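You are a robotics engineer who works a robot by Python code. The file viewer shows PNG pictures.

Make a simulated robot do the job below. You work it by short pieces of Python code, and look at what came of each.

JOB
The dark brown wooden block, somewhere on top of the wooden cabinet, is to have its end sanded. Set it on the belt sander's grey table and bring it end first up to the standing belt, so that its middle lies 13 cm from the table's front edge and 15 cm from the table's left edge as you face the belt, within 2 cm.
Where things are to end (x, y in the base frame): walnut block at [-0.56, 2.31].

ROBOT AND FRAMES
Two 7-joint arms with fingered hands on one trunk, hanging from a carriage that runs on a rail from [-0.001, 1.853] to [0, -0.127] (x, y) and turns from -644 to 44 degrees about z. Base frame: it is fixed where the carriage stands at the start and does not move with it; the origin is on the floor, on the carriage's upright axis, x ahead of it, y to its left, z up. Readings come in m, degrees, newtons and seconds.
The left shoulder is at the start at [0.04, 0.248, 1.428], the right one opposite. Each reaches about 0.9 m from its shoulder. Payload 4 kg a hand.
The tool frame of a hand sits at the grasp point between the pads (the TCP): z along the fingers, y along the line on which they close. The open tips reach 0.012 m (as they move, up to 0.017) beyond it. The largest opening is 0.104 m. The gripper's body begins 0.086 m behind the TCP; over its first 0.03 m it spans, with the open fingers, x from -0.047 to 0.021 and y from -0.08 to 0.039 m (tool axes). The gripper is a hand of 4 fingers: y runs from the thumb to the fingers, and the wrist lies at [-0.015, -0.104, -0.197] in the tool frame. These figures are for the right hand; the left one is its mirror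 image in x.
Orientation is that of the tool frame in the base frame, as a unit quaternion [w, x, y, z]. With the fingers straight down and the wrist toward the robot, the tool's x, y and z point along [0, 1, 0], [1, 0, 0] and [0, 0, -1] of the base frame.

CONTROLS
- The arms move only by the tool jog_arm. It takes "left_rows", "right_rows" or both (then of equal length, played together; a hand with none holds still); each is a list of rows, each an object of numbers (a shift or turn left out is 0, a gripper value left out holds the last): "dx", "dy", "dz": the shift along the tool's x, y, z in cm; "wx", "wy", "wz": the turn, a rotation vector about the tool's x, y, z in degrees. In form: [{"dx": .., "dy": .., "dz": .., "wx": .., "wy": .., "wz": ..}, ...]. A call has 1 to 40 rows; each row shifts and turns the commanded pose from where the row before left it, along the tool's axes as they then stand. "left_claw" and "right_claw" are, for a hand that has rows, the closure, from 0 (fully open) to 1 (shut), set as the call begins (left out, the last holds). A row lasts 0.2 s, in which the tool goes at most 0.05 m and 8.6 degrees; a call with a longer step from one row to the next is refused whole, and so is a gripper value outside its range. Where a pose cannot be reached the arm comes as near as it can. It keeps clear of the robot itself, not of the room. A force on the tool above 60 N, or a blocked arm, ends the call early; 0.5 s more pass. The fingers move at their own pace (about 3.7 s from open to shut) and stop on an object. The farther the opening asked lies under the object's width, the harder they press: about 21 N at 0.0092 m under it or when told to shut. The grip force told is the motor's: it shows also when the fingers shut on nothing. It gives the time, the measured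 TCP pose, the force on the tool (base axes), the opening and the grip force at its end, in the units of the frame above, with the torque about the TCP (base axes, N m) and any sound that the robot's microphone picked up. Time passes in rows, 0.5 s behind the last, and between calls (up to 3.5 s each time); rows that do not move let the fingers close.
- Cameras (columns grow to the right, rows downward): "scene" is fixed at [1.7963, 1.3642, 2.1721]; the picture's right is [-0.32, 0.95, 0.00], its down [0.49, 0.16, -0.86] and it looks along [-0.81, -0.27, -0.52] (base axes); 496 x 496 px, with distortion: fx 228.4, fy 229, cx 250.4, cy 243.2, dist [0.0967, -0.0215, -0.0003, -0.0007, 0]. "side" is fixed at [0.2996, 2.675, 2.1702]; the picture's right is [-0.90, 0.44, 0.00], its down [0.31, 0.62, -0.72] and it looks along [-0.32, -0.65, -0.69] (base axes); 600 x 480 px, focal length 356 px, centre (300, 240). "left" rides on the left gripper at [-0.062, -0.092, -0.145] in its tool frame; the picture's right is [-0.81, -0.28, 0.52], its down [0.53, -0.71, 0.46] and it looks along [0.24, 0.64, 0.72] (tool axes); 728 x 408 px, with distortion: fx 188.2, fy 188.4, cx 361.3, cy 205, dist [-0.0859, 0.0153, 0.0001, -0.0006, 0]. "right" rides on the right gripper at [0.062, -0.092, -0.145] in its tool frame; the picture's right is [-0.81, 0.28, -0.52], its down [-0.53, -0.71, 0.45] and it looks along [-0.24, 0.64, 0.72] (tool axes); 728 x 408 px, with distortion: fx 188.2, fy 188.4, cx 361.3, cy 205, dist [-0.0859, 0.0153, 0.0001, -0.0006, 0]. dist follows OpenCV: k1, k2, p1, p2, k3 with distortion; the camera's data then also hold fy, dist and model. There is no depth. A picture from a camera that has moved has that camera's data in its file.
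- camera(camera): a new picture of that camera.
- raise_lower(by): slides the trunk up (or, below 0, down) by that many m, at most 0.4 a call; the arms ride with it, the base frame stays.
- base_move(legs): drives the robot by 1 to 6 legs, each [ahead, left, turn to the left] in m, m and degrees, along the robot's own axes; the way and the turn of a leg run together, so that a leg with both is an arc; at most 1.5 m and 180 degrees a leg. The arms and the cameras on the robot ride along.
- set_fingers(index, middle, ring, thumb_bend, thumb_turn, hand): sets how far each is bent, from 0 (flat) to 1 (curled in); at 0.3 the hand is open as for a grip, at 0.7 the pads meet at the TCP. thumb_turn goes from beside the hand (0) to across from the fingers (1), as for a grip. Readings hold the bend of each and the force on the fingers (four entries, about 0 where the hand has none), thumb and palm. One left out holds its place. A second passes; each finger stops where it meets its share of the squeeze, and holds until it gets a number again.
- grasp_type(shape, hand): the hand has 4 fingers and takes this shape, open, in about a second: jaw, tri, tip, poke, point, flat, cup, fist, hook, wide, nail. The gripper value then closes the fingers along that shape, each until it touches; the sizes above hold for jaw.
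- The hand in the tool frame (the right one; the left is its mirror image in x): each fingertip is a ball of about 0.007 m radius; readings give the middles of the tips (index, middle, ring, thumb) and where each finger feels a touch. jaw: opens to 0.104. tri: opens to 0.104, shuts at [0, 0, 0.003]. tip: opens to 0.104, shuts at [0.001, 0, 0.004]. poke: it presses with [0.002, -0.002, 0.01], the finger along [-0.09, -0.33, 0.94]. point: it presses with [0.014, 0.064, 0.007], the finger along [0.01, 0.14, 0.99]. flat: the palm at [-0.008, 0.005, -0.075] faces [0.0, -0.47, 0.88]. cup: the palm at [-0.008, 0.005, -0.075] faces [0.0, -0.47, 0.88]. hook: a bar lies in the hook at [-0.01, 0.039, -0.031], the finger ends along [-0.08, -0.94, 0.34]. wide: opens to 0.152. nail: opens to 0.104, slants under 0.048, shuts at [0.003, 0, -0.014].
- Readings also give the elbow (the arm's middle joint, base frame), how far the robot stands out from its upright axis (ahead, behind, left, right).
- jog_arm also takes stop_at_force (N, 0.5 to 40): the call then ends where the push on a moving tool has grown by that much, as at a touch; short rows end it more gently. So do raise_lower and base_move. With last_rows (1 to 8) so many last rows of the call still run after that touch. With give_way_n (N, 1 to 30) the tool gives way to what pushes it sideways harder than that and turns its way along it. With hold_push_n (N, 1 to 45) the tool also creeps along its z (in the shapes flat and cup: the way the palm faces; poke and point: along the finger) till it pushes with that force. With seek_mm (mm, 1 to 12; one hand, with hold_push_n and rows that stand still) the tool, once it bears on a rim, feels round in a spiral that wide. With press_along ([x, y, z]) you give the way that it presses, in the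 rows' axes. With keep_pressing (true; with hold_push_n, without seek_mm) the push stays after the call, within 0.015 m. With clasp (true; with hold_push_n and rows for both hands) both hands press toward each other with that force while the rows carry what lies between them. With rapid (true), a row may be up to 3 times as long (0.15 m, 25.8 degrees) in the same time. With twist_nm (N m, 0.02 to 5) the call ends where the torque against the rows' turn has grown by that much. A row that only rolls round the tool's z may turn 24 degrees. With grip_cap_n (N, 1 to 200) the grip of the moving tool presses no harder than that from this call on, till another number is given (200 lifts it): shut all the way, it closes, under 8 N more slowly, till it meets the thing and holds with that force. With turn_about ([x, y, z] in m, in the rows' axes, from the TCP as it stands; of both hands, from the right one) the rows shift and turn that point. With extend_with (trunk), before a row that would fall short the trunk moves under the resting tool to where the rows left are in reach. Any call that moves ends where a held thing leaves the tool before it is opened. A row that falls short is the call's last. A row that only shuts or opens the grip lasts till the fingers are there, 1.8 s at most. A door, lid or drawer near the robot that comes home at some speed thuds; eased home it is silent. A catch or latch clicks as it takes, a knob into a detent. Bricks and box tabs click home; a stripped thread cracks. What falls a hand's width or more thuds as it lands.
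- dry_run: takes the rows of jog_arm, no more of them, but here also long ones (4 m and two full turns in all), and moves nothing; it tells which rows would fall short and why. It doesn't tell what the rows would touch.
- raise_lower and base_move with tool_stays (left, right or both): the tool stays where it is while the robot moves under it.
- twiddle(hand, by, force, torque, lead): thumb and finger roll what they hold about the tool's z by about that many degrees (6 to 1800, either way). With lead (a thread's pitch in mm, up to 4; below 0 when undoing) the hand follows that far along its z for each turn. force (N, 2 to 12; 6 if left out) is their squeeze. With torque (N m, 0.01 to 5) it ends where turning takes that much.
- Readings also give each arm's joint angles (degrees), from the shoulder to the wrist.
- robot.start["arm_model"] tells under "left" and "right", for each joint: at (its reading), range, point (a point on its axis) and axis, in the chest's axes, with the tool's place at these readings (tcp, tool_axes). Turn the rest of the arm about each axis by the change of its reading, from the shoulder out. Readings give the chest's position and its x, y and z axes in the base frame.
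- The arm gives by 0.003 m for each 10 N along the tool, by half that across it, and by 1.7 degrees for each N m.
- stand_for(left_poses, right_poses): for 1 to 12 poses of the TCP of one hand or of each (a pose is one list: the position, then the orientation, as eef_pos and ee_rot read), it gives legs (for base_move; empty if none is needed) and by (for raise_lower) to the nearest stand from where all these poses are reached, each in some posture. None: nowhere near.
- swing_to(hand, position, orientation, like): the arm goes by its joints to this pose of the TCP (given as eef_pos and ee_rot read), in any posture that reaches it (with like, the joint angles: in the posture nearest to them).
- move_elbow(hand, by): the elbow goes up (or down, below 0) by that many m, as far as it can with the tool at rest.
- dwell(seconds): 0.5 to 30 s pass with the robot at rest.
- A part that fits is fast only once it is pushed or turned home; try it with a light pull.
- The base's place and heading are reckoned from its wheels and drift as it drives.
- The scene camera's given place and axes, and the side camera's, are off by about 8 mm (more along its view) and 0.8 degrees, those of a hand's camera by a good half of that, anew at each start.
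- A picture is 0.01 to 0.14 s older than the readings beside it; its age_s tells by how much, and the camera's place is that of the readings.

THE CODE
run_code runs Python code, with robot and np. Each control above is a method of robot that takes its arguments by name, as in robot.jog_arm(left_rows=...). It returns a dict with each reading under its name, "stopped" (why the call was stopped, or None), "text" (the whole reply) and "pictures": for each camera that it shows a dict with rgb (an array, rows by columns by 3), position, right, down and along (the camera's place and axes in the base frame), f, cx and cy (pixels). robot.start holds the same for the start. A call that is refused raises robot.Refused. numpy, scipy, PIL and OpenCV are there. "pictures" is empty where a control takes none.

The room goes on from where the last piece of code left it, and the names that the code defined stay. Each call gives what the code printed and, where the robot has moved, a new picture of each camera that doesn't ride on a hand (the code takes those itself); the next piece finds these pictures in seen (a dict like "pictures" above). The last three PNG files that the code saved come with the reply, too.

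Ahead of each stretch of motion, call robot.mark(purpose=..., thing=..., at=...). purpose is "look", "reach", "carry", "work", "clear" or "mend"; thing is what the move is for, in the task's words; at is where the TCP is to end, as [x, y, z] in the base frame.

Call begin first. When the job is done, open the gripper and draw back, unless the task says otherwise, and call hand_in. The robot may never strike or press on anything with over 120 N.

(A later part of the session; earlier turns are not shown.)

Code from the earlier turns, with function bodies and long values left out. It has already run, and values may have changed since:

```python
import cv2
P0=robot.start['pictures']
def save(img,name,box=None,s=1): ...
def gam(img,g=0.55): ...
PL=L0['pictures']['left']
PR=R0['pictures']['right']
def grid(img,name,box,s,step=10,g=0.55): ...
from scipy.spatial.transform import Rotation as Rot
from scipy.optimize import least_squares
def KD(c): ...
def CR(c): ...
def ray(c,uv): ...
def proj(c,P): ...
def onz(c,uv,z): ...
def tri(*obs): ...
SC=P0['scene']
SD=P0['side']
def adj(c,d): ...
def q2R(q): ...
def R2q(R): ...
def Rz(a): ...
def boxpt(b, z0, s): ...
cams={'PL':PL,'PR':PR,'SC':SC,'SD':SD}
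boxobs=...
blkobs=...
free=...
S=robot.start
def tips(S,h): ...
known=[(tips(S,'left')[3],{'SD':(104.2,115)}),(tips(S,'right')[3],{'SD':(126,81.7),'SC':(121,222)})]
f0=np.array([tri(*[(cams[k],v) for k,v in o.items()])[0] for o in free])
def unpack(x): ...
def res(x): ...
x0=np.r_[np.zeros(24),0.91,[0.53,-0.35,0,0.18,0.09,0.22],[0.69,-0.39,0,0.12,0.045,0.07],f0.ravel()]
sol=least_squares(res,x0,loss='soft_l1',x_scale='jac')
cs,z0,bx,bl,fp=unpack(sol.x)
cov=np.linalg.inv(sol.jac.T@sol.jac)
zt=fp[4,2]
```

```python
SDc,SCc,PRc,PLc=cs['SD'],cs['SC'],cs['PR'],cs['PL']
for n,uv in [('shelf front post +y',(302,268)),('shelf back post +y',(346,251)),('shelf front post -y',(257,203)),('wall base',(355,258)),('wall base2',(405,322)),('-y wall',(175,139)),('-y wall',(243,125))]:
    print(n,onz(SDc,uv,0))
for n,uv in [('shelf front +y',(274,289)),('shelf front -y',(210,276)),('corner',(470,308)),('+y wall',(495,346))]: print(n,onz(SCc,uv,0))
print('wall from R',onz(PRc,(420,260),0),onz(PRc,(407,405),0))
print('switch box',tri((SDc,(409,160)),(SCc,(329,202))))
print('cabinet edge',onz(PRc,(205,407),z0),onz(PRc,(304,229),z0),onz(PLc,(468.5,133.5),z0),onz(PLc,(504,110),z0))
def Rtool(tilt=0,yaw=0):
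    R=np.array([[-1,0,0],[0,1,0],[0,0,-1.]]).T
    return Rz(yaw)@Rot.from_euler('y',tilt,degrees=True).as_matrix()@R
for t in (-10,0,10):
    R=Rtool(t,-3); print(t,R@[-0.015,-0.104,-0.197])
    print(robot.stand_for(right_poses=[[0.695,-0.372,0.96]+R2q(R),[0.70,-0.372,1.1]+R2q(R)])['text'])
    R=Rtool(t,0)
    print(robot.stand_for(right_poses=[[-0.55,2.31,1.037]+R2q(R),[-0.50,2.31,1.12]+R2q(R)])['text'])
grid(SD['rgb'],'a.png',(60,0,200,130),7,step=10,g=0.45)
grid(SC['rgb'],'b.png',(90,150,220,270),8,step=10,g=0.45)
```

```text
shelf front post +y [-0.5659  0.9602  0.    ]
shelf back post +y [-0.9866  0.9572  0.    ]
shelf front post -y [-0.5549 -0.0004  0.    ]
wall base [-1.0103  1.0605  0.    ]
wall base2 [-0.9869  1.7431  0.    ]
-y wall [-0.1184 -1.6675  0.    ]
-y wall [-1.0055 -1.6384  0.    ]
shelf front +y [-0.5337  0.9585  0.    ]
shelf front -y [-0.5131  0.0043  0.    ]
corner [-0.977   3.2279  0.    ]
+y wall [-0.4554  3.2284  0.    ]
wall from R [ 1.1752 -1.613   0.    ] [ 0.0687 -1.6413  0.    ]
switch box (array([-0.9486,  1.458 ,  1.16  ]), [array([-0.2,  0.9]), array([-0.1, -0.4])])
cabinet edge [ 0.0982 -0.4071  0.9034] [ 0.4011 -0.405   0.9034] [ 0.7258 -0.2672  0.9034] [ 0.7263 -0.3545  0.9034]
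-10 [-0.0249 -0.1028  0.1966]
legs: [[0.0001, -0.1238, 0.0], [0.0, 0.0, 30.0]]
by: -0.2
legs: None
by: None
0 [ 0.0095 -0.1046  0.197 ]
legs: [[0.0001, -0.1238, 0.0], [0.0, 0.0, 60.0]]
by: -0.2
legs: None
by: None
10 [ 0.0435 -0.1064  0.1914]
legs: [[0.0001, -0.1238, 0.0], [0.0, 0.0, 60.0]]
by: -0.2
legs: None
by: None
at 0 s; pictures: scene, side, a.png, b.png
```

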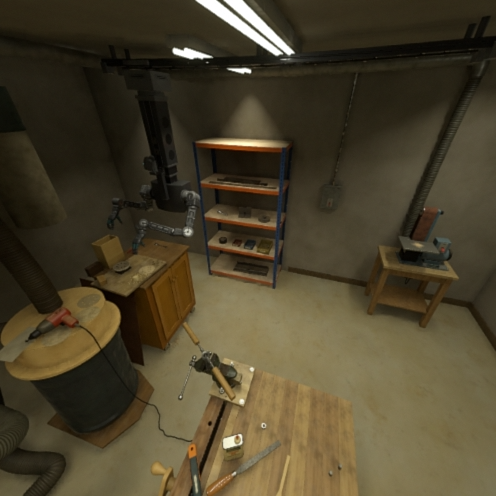

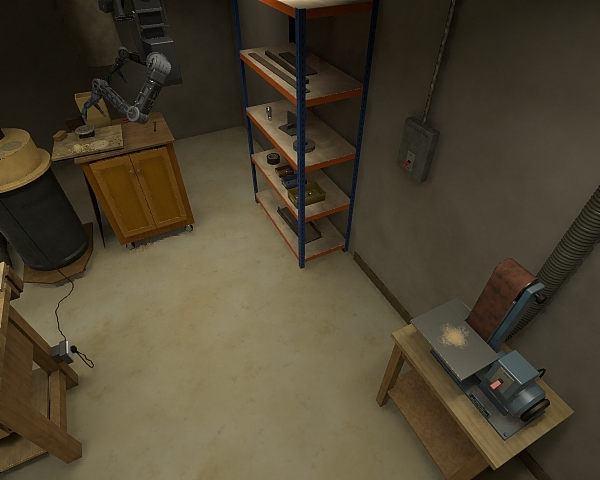

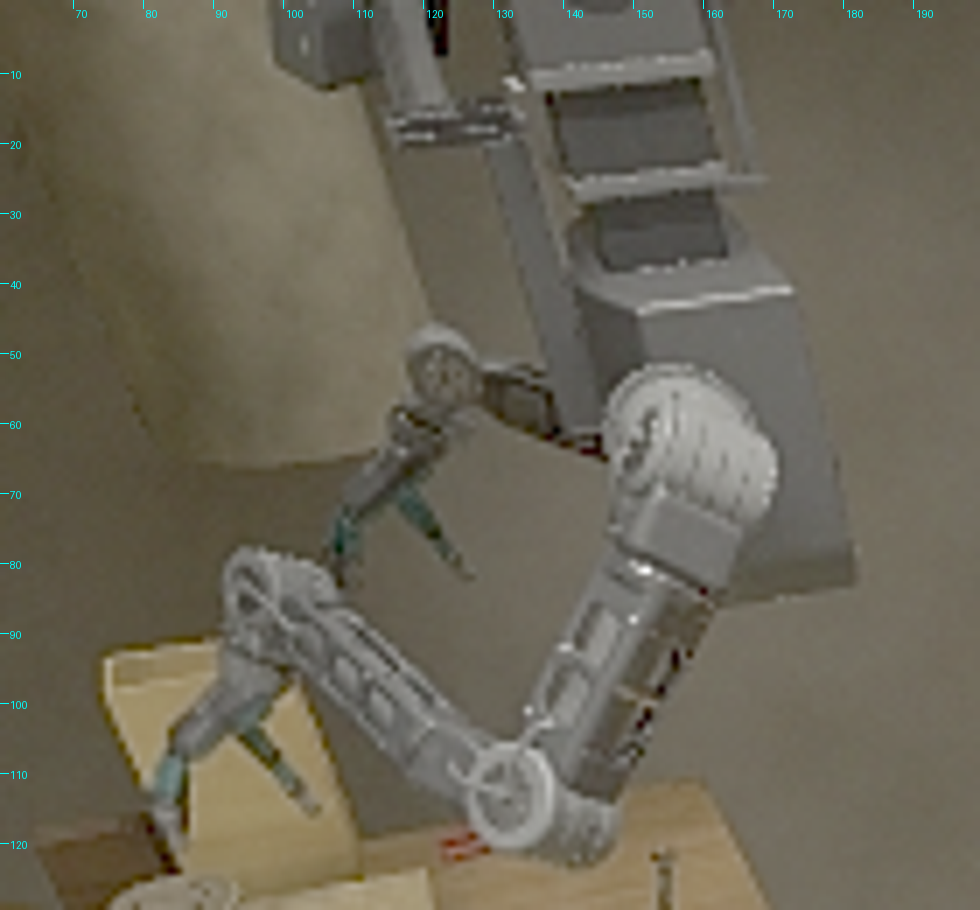

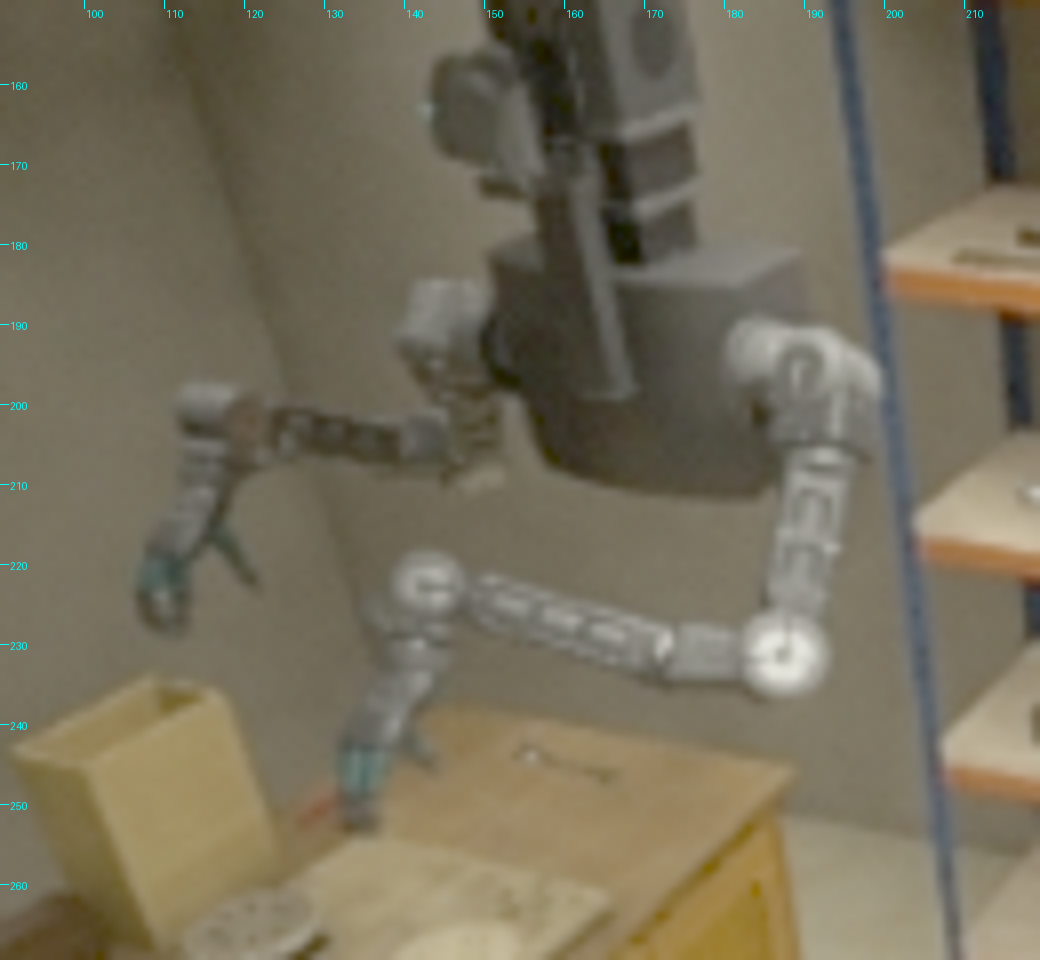

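```python
AM=robot.start['arm_model']
def rod(a,t):
    a=a/np.linalg.norm(a);K=np.array([[0,-a[2],a[1]],[a[2],0,-a[0]],[-a[1],a[0],0]])
    return np.eye(3)+np.sin(t)*K+(1-np.cos(t))*K@K
def fk(h,q):
    m=AM[h];R=np.eye(3);t=np.zeros(3);pts=[];axs=[]
    for i in range(7):
        p=np.array(m['point'][i]);a=np.array(m['axis'][i])
        pts.append(R@p+t);axs.append(R@a)
        Ri=rod(a,np.radians(q[i]-m['at'][i]));ti=p-Ri@p
        t=R@ti+t;R=R@Ri
    return R@np.array(m['tcp'])+t,R@np.array(m['tool_axes']).T,np.array(pts),np.array(axs)
def chest(y,hd,z=1.4274): return np.array([0,y,z]),Rz(hd)
def ik(h,p,R,ch,q0,elz=None,wq=1e-5):
    c,Rc=ch; pl=Rc.T@(np.array(p)-c);Rl=Rc.T@R
    rg=np.array(AM[h]['range']);q0=np.clip(q0,rg[:,0]+.01,rg[:,1]-.01)
    def f(q):
        a,b,pts,_=fk(h,q)
        r=[a-pl,0.3*Rot.from_matrix(b@Rl.T).as_rotvec(),wq*(q-q0)]
        if elz is not None: r.append([0.02*(pts[3,2]+c[2]-elz)])
        return np.concatenate(r)
    s=least_squares(f,q0,bounds=(rg[:,0],rg[:,1]),max_nfev=80)
    pts=fk(h,s.x)[2]@Rc.T+c
    return s.x,np.linalg.norm(s.fun[:6]),pts
def dbox(P,b,z0):
    q=(np.atleast_2d(P)-[b[0],b[1],z0+b[5]/2])@Rz(b[2])
    d=np.abs(q)-np.array(b[3:6])/2
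    return np.linalg.norm(np.maximum(d,0),axis=1)+np.minimum(d.max(1),0)
def seg(a,b,n=20): return a+np.linspace(0,1,n)[:,None]*(b-a)
qr0=np.array(S['right_joint angles']);ql0=np.array(S['left_joint angles'])
pts=fk('right',qr0)[2];print(np.linalg.norm(pts[3]-pts[1]),np.linalg.norm(pts[5]-pts[3]))
for hd in (20,30,40):
  for zc in (1.4274,1.33):
    for t in (0,8):
      for p in ([0.697,-0.372,0.96],):
        q,e,pts=ik('right',p,Rtool(t,-3),chest(-0.125,hd,zc),qr0)
        print(hd,zc,t,np.round(q),round(e,4),pts[3],'fore-box',dbox(seg(pts[3],pts[5]),bx,z0).min().round(3))
print('sander')
for hd in (-170,-180,-195,-210):
    for t in (0,8):
        q,e,pts=ik('right',[-0.55,2.31,1.037],Rtool(t,0),chest(1.85,hd),qr0)
        print('B',hd,t,np.round(q),round(e,4),pts[3])
        q,e,pts=ik('right',[-0.55,2.31,1.037],Rtool(-t,180),chest(1.85,hd),qr0)
        print('A',hd,t,np.round(q),round(e,4),pts[3])
r=robot.dry_run(right_rows=[{'dy':20,'wz':-30}]);print(r)
```

```text
0.3259136998927593 0.3528756322556987
20 1.4274 0 [ 38.  29.   8.  40.  53. -87. -97.] 0.0 [ 0.3637 -0.4265  1.224 ] fore-box 0.071
20 1.4274 8 [  56.   31.  -12.   10.   65.  -84. -102.] 0.0035 [ 0.414  -0.4085  1.2964] fore-box 0.083
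20 1.33 0 [ 36.  33.   7.  57.  59. -97. -84.] 0.0 [ 0.356  -0.4489  1.1279] fore-box 0.06
20 1.33 8 [  45.   30.   10.   44.   50. -103.  -86.] 0.0 [ 0.3849 -0.4253  1.1543] fore-box 0.04
30 1.4274 0 [ 19.  38.  17.  54.  65. -88. -92.] 0.0 [ 0.3579 -0.4443  1.2012] fore-box 0.072
30 1.4274 8 [ 31.  37.  18.  40.  55. -94. -94.] 0.0 [ 0.3933 -0.4167  1.2228] fore-box 0.067
30 1.33 0 [ 17.  44.  17.  68.  71. -95. -80.] 0.0 [ 0.3556 -0.4733  1.1202] fore-box 0.075
30 1.33 8 [ 25.  46.  10.  58.  73. -99. -78.] 0.0 [ 0.3813 -0.4653  1.1413] fore-box 0.071
40 1.4274 0 [ -1.  43.  31.  62.  73. -86. -90.] 0.0 [ 0.357  -0.453   1.2001] fore-box 0.075
40 1.4274 8 [  7.  46.  25.  51.  74. -91. -89.] 0.0 [ 0.3889 -0.4397  1.2171] fore-box 0.072
40 1.33 0 [ -6.  48.  36.  74.  78. -93. -79.] 0.0 [ 0.3553 -0.4795  1.1229] fore-box 0.077
40 1.33 8 [  1.  51.  31.  65.  79. -99. -77.] 0.0 [ 0.3814 -0.4695  1.1369] fore-box 0.074
sander
B -170 0 [  12.   20.   13.   94.  -21. -105.   76.] 0.0 [-0.1957  2.1885  1.1389]
A -170 0 [ -66.  113.   19.   69.  164.  -61. -120.] 0.0191 [-0.2693  2.353   1.457 ]
B -170 8 [  8.  17.  17. 100. -22. -99.  79.] 0.0 [-0.1717  2.176   1.1266]
A -170 8 [ -66.  110.   21.   71.  164.  -56. -125.] 0.0061 [-0.2534  2.3642  1.4496]
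B -180 0 [  23.   13.    3.   84.  -27. -102.   75.] 0.0 [-0.194   2.1719  1.1498]
A -180 0 [  41.   30.    6.   48.   53. -108. -107.] 0.0 [-0.2461  2.2633  1.2363]
B -180 8 [ 19.  11.   6.  91. -28. -96.  77.] 0.0 [-0.1706  2.1617  1.1356]
A -180 8 [  33.   31.    8.   58.   59. -103. -108.] 0.0 [-0.2155  2.2712  1.214 ]
B -195 0 [ 37.   0.  -8.  65. -32. -95.  76.] 0.0 [-0.1888  2.1549  1.1882]
A -195 0 [  69.   15.  -32.   10.   69.  -93. -117.] 0.014 [-0.2507  2.2473  1.3369]
B -195 8 [ 32.  -1.  -5.  74. -33. -90.  78.] 0.0 [-0.1657  2.1454  1.1674]
A -195 8 [  59.   13.    5.   25.   38.  -97. -120.] 0.0 [-0.2325  2.2464  1.2924]
B -210 0 [ 54. -14. -17.  34. -31. -84.  83.] 0.0 [-0.1888  2.1464  1.2694]
A -210 0 [  73.    2.  -62.   10.   94.  -86. -116.] 0.0633 [-0.192   2.2266  1.344 ]
B -210 8 [ 45. -13. -14.  49. -34. -82.  83.] 0.0 [-0.1613  2.1381  1.2262]
A -210 8 [  72.    2.  -57.   10.   91.  -83. -122.] 0.0443 [-0.1888  2.2308  1.3408]
{'stopped': None, 'text': 'every row is in reach\nright fingertips at the last pose, as now bent (base frame): [[0.546, -0.406, 1.15], [0.555, -0.42, 1.149], [0.564, -0.435, 1.153], [0.448, -0.469, 1.151]]', 'every row is in reach': '', 'right fingertips at the last pose, as now bent (base frame)': [[0.546, -0.406, 1.15], [0.555, -0.42, 1.149], [0.564, -0.435, 1.153], [0.448, -0.469, 1.151]], 'pictures': {}}
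at 0 s; pictures: scene, side
```

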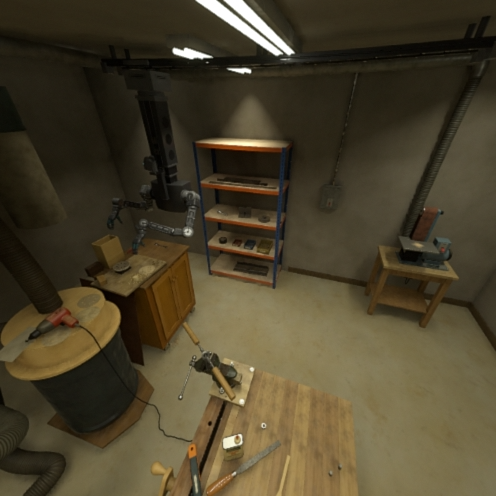

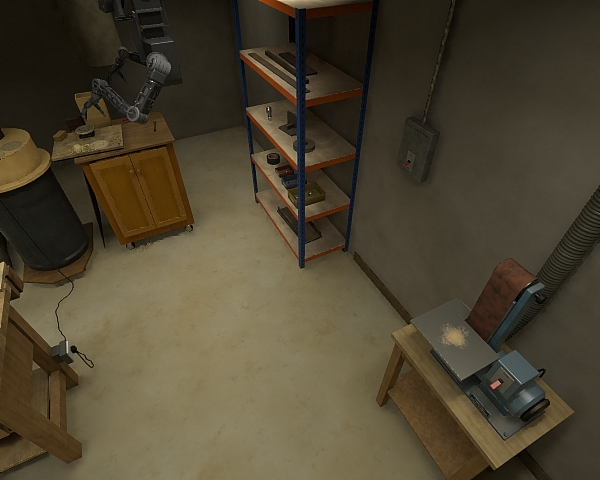

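```python
from scipy.spatial.transform import Slerp
from scipy.interpolate import PchipInterpolator
ST=dict(robot.start)
def upd(r,show=True):
    global ST
    ST={**ST,**r}
    if show:
        for k in ['stopped','t','right_eef_pos','right_ee_rot','right_force','right_ft_torque','right_finger_gap','right_finger_force','right_finger forces','right_joint angles','right_elbow','left_eef_pos','robot x, y, heading','chest position','stands out']:
            print(k,r.get(k))
        ex=[k for k in r if k not in robot.start]
        for k in ex: print('*',k,r[k])
    return r
def pose(h='right'): return np.array(ST[h+'_eef_pos']),q2R(ST[h+'_ee_rot'])
def path(wps,v=0.04,w=7,start=None,nmin=2):
    p0,R0=start or pose()
    P=np.array([p0]+[np.array(a,float) for a,b in wps]);Rs=Rot.from_matrix([R0]+[b for a,b in wps])
    d=[max(np.linalg.norm(P[i+1]-P[i])/v,np.degrees((Rs[i].inv()*Rs[i+1]).magnitude())/w,1e-3) for i in range(len(P)-1)]
    s=np.r_[0,np.cumsum(d)]
    n=max(nmin,int(np.ceil(s[-1]+2)))
    vel=np.minimum(1,np.minimum((np.arange(n)+1)/3,(n-np.arange(n))/3))
    u=np.clip(np.r_[0,np.cumsum(vel)]/vel.sum()*s[-1],0,s[-1])
    return PchipInterpolator(s,P)(u),Slerp(s,Rs)(u).as_matrix()
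def rows(PP,RR):
    out=[]
    for i in range(len(PP)-1):
        d=RR[i].T@(PP[i+1]-PP[i])*100;w=np.degrees(Rot.from_matrix(RR[i].T@RR[i+1]).as_rotvec())
        out.append(dict(zip(['dx','dy','dz','wx','wy','wz'],[float(x) for x in np.r_[d,w]])))
    return out
HD=33
pre=np.array([0.705,-0.378,1.065])
pl=Rz(-HD)@(pre-[0,-0.122,0]);Rl=Rtool(4,-3-HD)
PP,RR=path([(pl,Rl)]);rw=rows(PP,RR)
print(pl,len(rw),robot.dry_run(right_rows=rw)['text'])
HP=np.array([[x,y,z] for x in(-.047,.024) for y,z in[(-.068,.011),(.074,.011),(.07,-.04),(.039,-.1),(-.08,-.1)]]+[[.062,-.092,-.145],[-.015,-.104,-.197]])
q=qr0
for p,R in zip(PP,RR):
    q,e,pts=ik('right',p,R,chest(0,0),q); print(np.round(q),round(e,4),dbox(p+HP@R.T,bx,z0).min().round(3),dbox(seg(pts[3],pts[5]),bx,z0).min().round(3))
for u in np.linspace(0,1,6):
    T=lambda X:X@Rz(HD*u).T+[0,-0.122*u,0]
    print(u,dbox(T(p+HP@R.T),bx,z0).min().round(3),dbox(T(seg(pts[3],pts[5])),bx,z0).min().round(3),T(pts[3]))
```

```text
[ 0.4518 -0.5987  1.065 ] 10 every row is in reach
right fingertips at the last pose, as now bent (base frame): [[0.481, -0.548, 1.062], [0.495, -0.557, 1.06], [0.509, -0.568, 1.063], [0.417, -0.646, 1.063]]
[-39.  27.  50. 144.  56. -82.  -3.] 0.0 0.071 0.33
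[-38.  28.  50. 141.  58. -81.  -5.] 0.0 0.067 0.324
[-36.  31.  49. 136.  61. -80. -11.] 0.0 0.061 0.314
[-33.  35.  47. 128.  66. -80. -19.] 0.0 0.057 0.303
[-30.  39.  45. 119.  72. -79. -28.] 0.0 0.06 0.295
[-25.  44.  41. 110.  76. -80. -37.] 0.0 0.069 0.292
[-19.  48.  36. 100.  81. -81. -47.] 0.0 0.081 0.294
[-12.  52.  29.  89.  84. -83. -57.] 0.0 0.096 0.3
[ -1.  54.  20.  77.  86. -87. -67.] 0.0 0.111 0.302
[  9.  55.  14.  68.  86. -90. -75.] 0.0 0.121 0.301
[ 14.  55.  10.  63.  85. -92. -79.] 0.0 0.127 0.298
0.0 0.127 0.298 [ 0.1127 -0.5158  1.2561]
0.2 0.091 0.258 [ 0.1712 -0.5239  1.2561]
0.4 0.05 0.223 [ 0.2275 -0.5253  1.2561]
0.6000000000000001 0.018 0.194 [ 0.2808 -0.5204  1.2561]
0.8 0.05 0.17 [ 0.3303 -0.5095  1.2561]
1.0 0.074 0.147 [ 0.3755 -0.4932  1.2561]
at 0 s; pictures: scene, side
```

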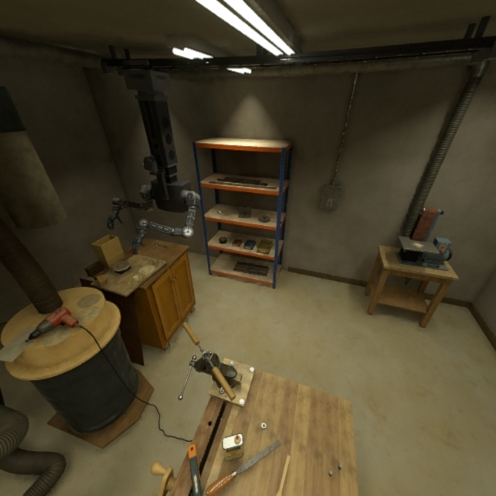

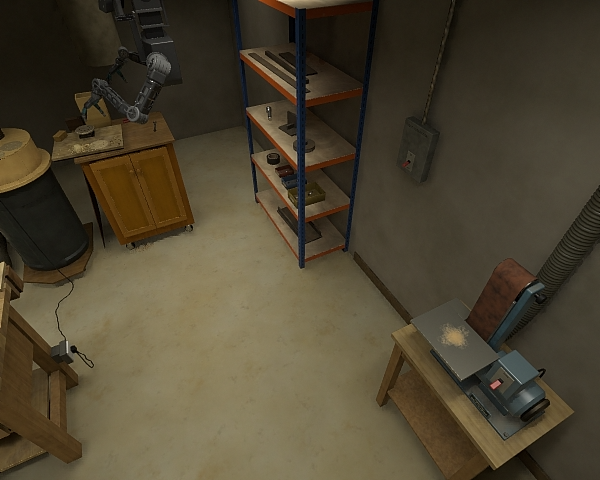

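```python
pre=np.array([0.73,-0.385,1.09])
pl=Rz(-HD)@(pre-[0,-0.122,0]);Rl=Rtool(4,-3-HD)
PP,RR=path([(pl,Rl)]);rw=rows(PP,RR)
p,R=PP[-1],RR[-1]
cl=[dbox((p+HP@R.T)@Rz(HD*u).T+[0,-0.122*u,0],bx,z0).min() for u in np.linspace(0,1,21)]
print(np.round(cl,3), min(dbox(a+HP@b.T,bx,z0).min() for a,b in zip(PP,RR)))
d=robot.dry_run(right_rows=rw);print(d['text'])
if 'every row is in reach' in d and min(cl)>0.035:
    robot.mark(purpose='reach',thing='dark brown wooden block',at=[0.695,-0.372,0.96])
    r=upd(robot.jog_arm(right_rows=rw))
    R1=robot.camera(camera='right')['pictures']['right']
    grid(R1['rgb'],'a.png',(0,0,728,408),2,step=50)
```

```text
[0.146 0.137 0.128 0.118 0.108 0.098 0.087 0.076 0.064 0.053 0.045 0.041 0.043 0.05  0.059 0.067 0.074 0.081 0.088 0.093 0.099] 0.057931058635244406
every row is in reach
right fingertips at the last pose, as now bent (base frame): [[0.498, -0.568, 1.087], [0.512, -0.577, 1.085], [0.526, -0.587, 1.088], [0.434, -0.666, 1.088]]
stopped None
t 2.6
right_eef_pos [0.4694, -0.6179, 1.0898]
right_ee_rot [-0.032, 0.309, 0.95, 0.01]
right_force [-0.6, 0.3, 0.6]
right_ft_torque [-0.03, 0.03, -0.03]
right_finger_gap 0.1038
right_finger_force 0.2
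right_finger forces [0.1, 0.1, 0.1, 0.0, 0.0, 0.1]
right_joint angles [23.1, 58.9, 0.0, 55.4, 89.3, -91.3, -80.3]
right_elbow [0.1357, -0.5267, 1.287]
left_eef_pos [0.5111, -0.0332, 1.1016]
robot x, y, heading [-0.002, 0.0012, -0.1]
chest position [0.0012, -0.0, 1.4274]
stands out [0.588, 0.094, 0.345, 0.784]
* right joints allow a turn about the tool's z of [170.0, -30.0]
at 3 s; pictures: scene, side, a.png
```

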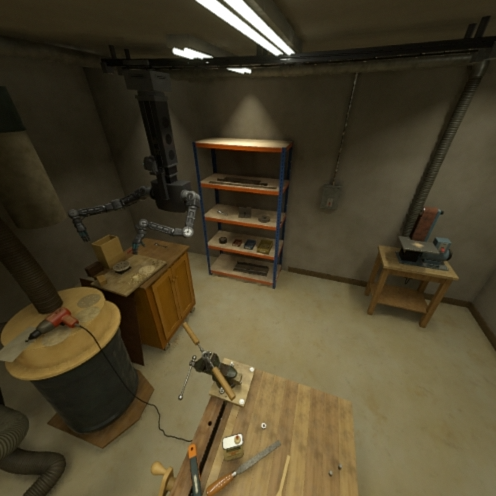

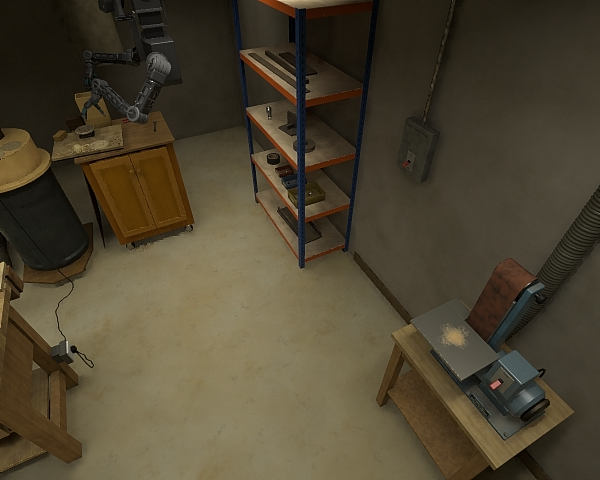

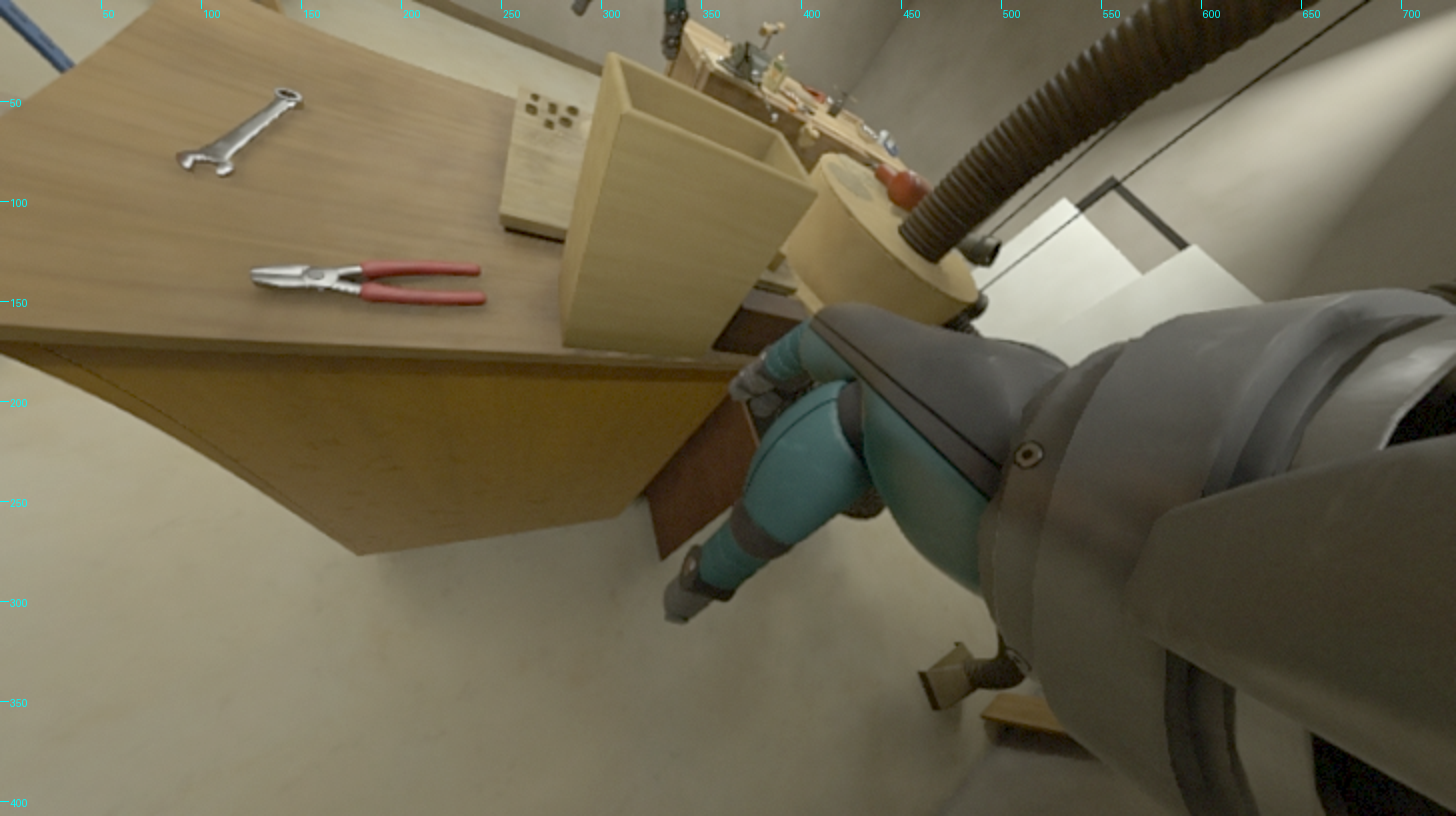

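```python
from PIL import ImageDraw
import itertools
def overlay(c,name,boxes,box=(0,0,728,408),s=2,step=50,polys=(),g=0.55):
    im=grid(c['rgb'],name,box,s,step,g);d=ImageDraw.Draw(im)
    def ln(a,b,col):
        uv=proj(c,seg(np.array(a),np.array(b)));d.line([tuple((u-box[:2]+.5)*s) for u in uv],fill=col)
    for b,z in boxes:
        V=list(itertools.product((-1,1),(-1,1),(0,1)))
        for a,e in itertools.combinations(V,2):
            if sum(x!=y for x,y in zip(a,e))==1: ln(boxpt(b,z,a),boxpt(b,z,e),(0,255,0))
    for P in polys:
        for a,b in zip(P[:-1],P[1:]): ln(a,b,(255,0,255))
    im.save(name)
overlay(R1,'a.png',[(bx,z0),(bl,z0)],box=(230,10,440,200),s=5,step=10)
print(tri((PR,(384.5,107.5)),(R1,(409,95))),tri((PR,(360,144)),(R1,(312,55))),tri((PR,(309,214)),(R1,(282,172))),boxpt(bx,z0,(1,-1,1)))
```

```text
(array([ 0.6031, -0.4007,  1.1423]), [array([-0.1,  0.1]), array([ 0.1, -0.1])]) (array([ 0.4418, -0.3943,  1.1417]), [array([-0.5,  1. ]), array([ 1. , -0.9])]) (array([ 0.4412, -0.395 ,  0.9081]), [array([ 0. , -0.1]), array([-0.1,  0.1])]) [ 0.6075 -0.4017  1.1402]
at 3 s; pictures: a.png
```

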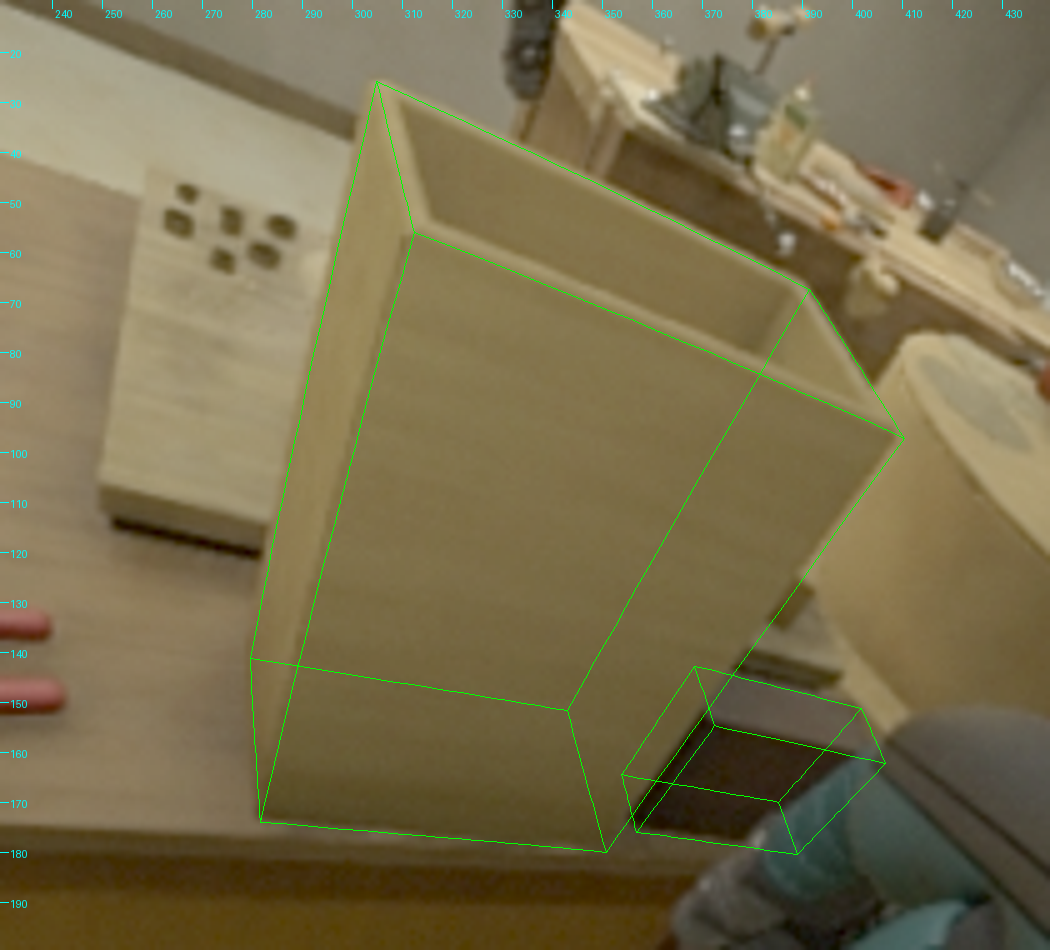

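```python
robot.mark(purpose='reach',thing='dark brown wooden block',at=[0.695,-0.372,0.96])
r=upd(robot.base_move(legs=[[0,-0.126,HD]]))
print(r['text'][:400])
R2=robot.camera(camera='right')['pictures']['right'];L2=robot.camera(camera='left')['pictures']['left']
overlay(R2,'a.png',[(bl,z0)])
grid(L2['rgb'],'b.png',(0,0,728,408),2,step=50)
```

```text
stopped None
t 4.7
right_eef_pos [0.7303, -0.3816, 1.0905]
right_ee_rot [-0.034, 0.028, 0.999, 0.0]
right_force [-0.6, -0.5, 0.5]
right_ft_torque [0.03, -0.02, -0.01]
right_finger_gap 0.1038
right_finger_force 0.1
right_finger forces [0.1, 0.2, 0.0, 0.1, 0.0, 0.0]
right_joint angles [23.1, 58.9, 0.0, 55.5, 89.2, -91.3, -80.2]
right_elbow [0.3964, -0.4904, 1.2861]
left_eef_pos [0.4468, 0.1343, 1.1006]
robot x, y, heading [0.0023, -0.1217, 33.1]
chest position [0.0009, -0.1185, 1.4282]
stands out [0.588, 0.094, 0.345, 0.783]
t: 4.7
left_eef_pos: [0.4468, 0.1343, 1.1006]
left_ee_rot: [0.0, 0.477, 0.879, 0.0]
left_force: [0.2, 1.2, -0.2]
left_ft_torque: [0.03, 0.0, -0.01]
left_finger_gap: 0.1035
left_finger_force: 0.1
left_shape: jaw
left_bend: [0.3, 0.3, 0.3, 0.3, 0.97]
left_finger forces: [0.0, 0.1, 0.0, 0.0, 0.1, 0.1]
left_fingertips: [[-0.0063, 0.0579, 0.0032], [0.0108, 0.059, 0.0041], [0.0281, 0.0604, 0.0001], [-0.
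at 5 s; pictures: scene, side, a.png, b.png
```

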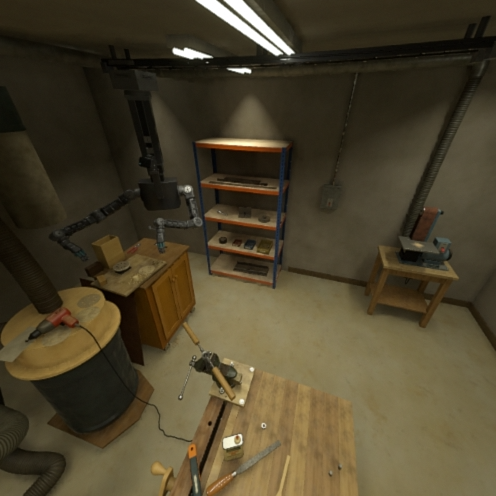

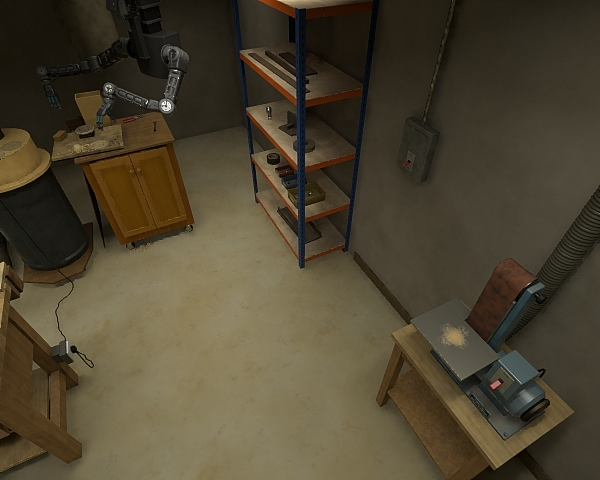

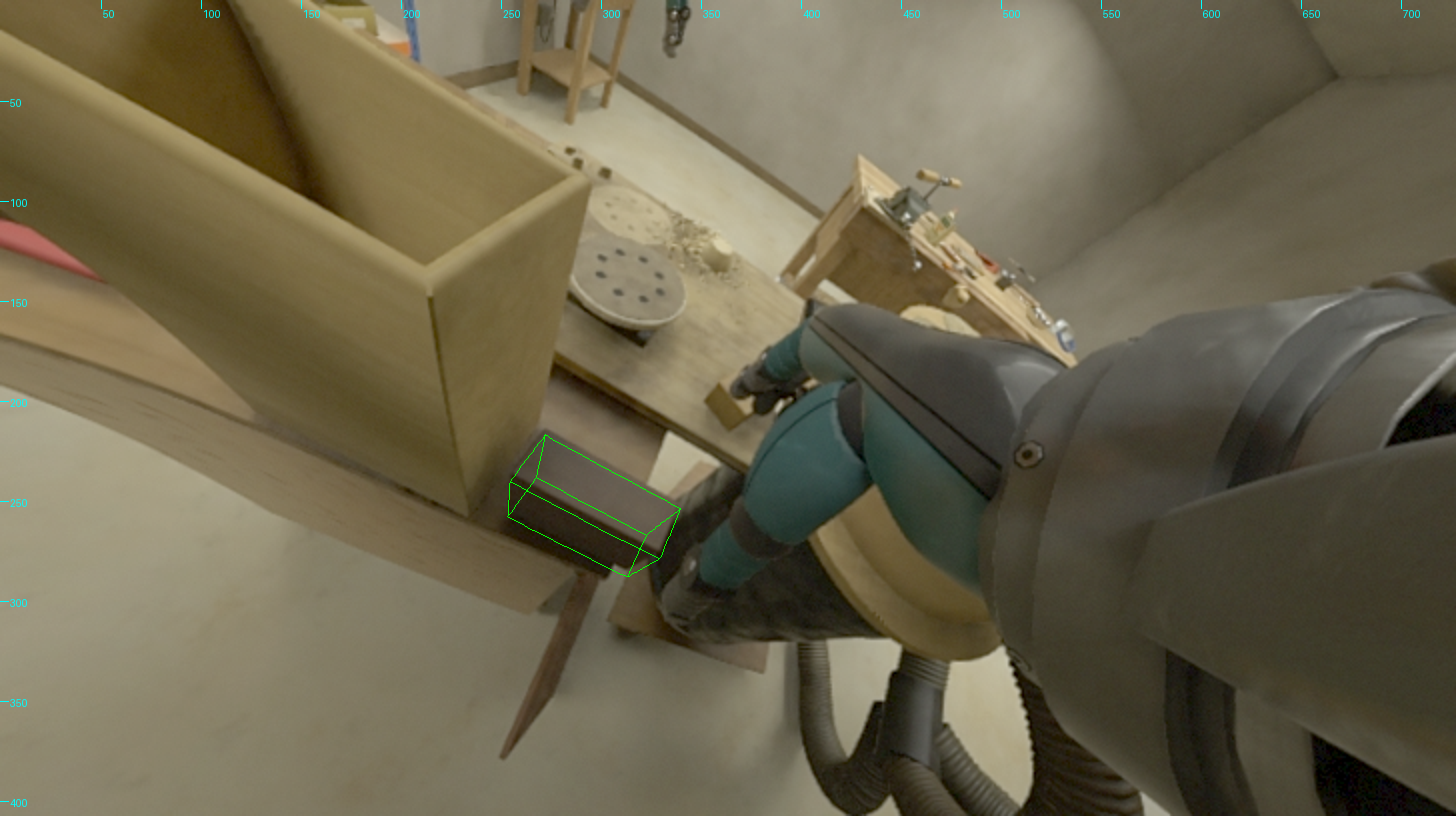

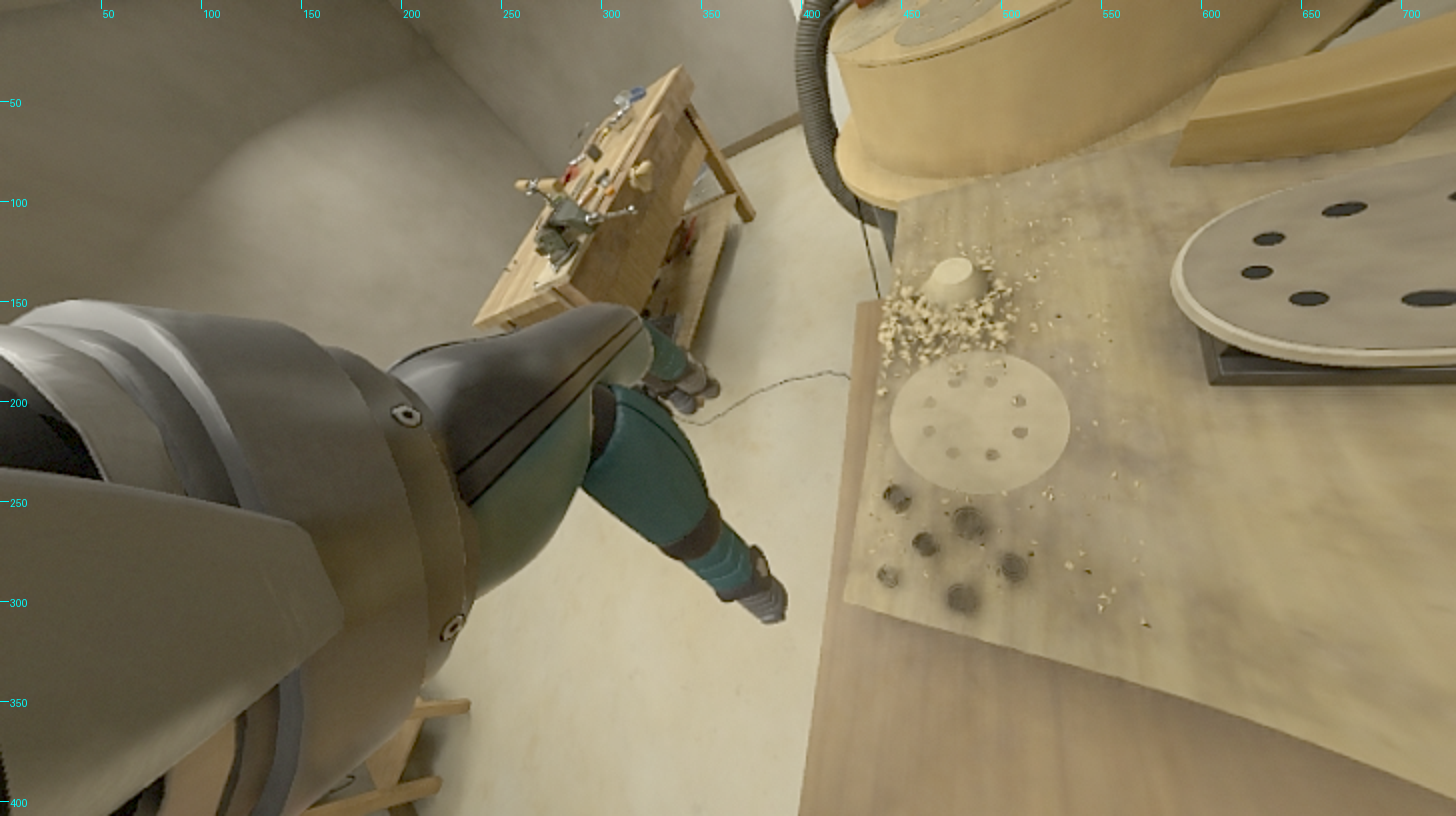

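```python
grid(R2['rgb'],'a.png',(225,195,355,305),9,step=10,g=0.4)
grid(R2['rgb'],'b.png',(100,60,360,280),4,step=10,g=0.5)
```

```text
at 5 s; pictures: a.png, b.png
```

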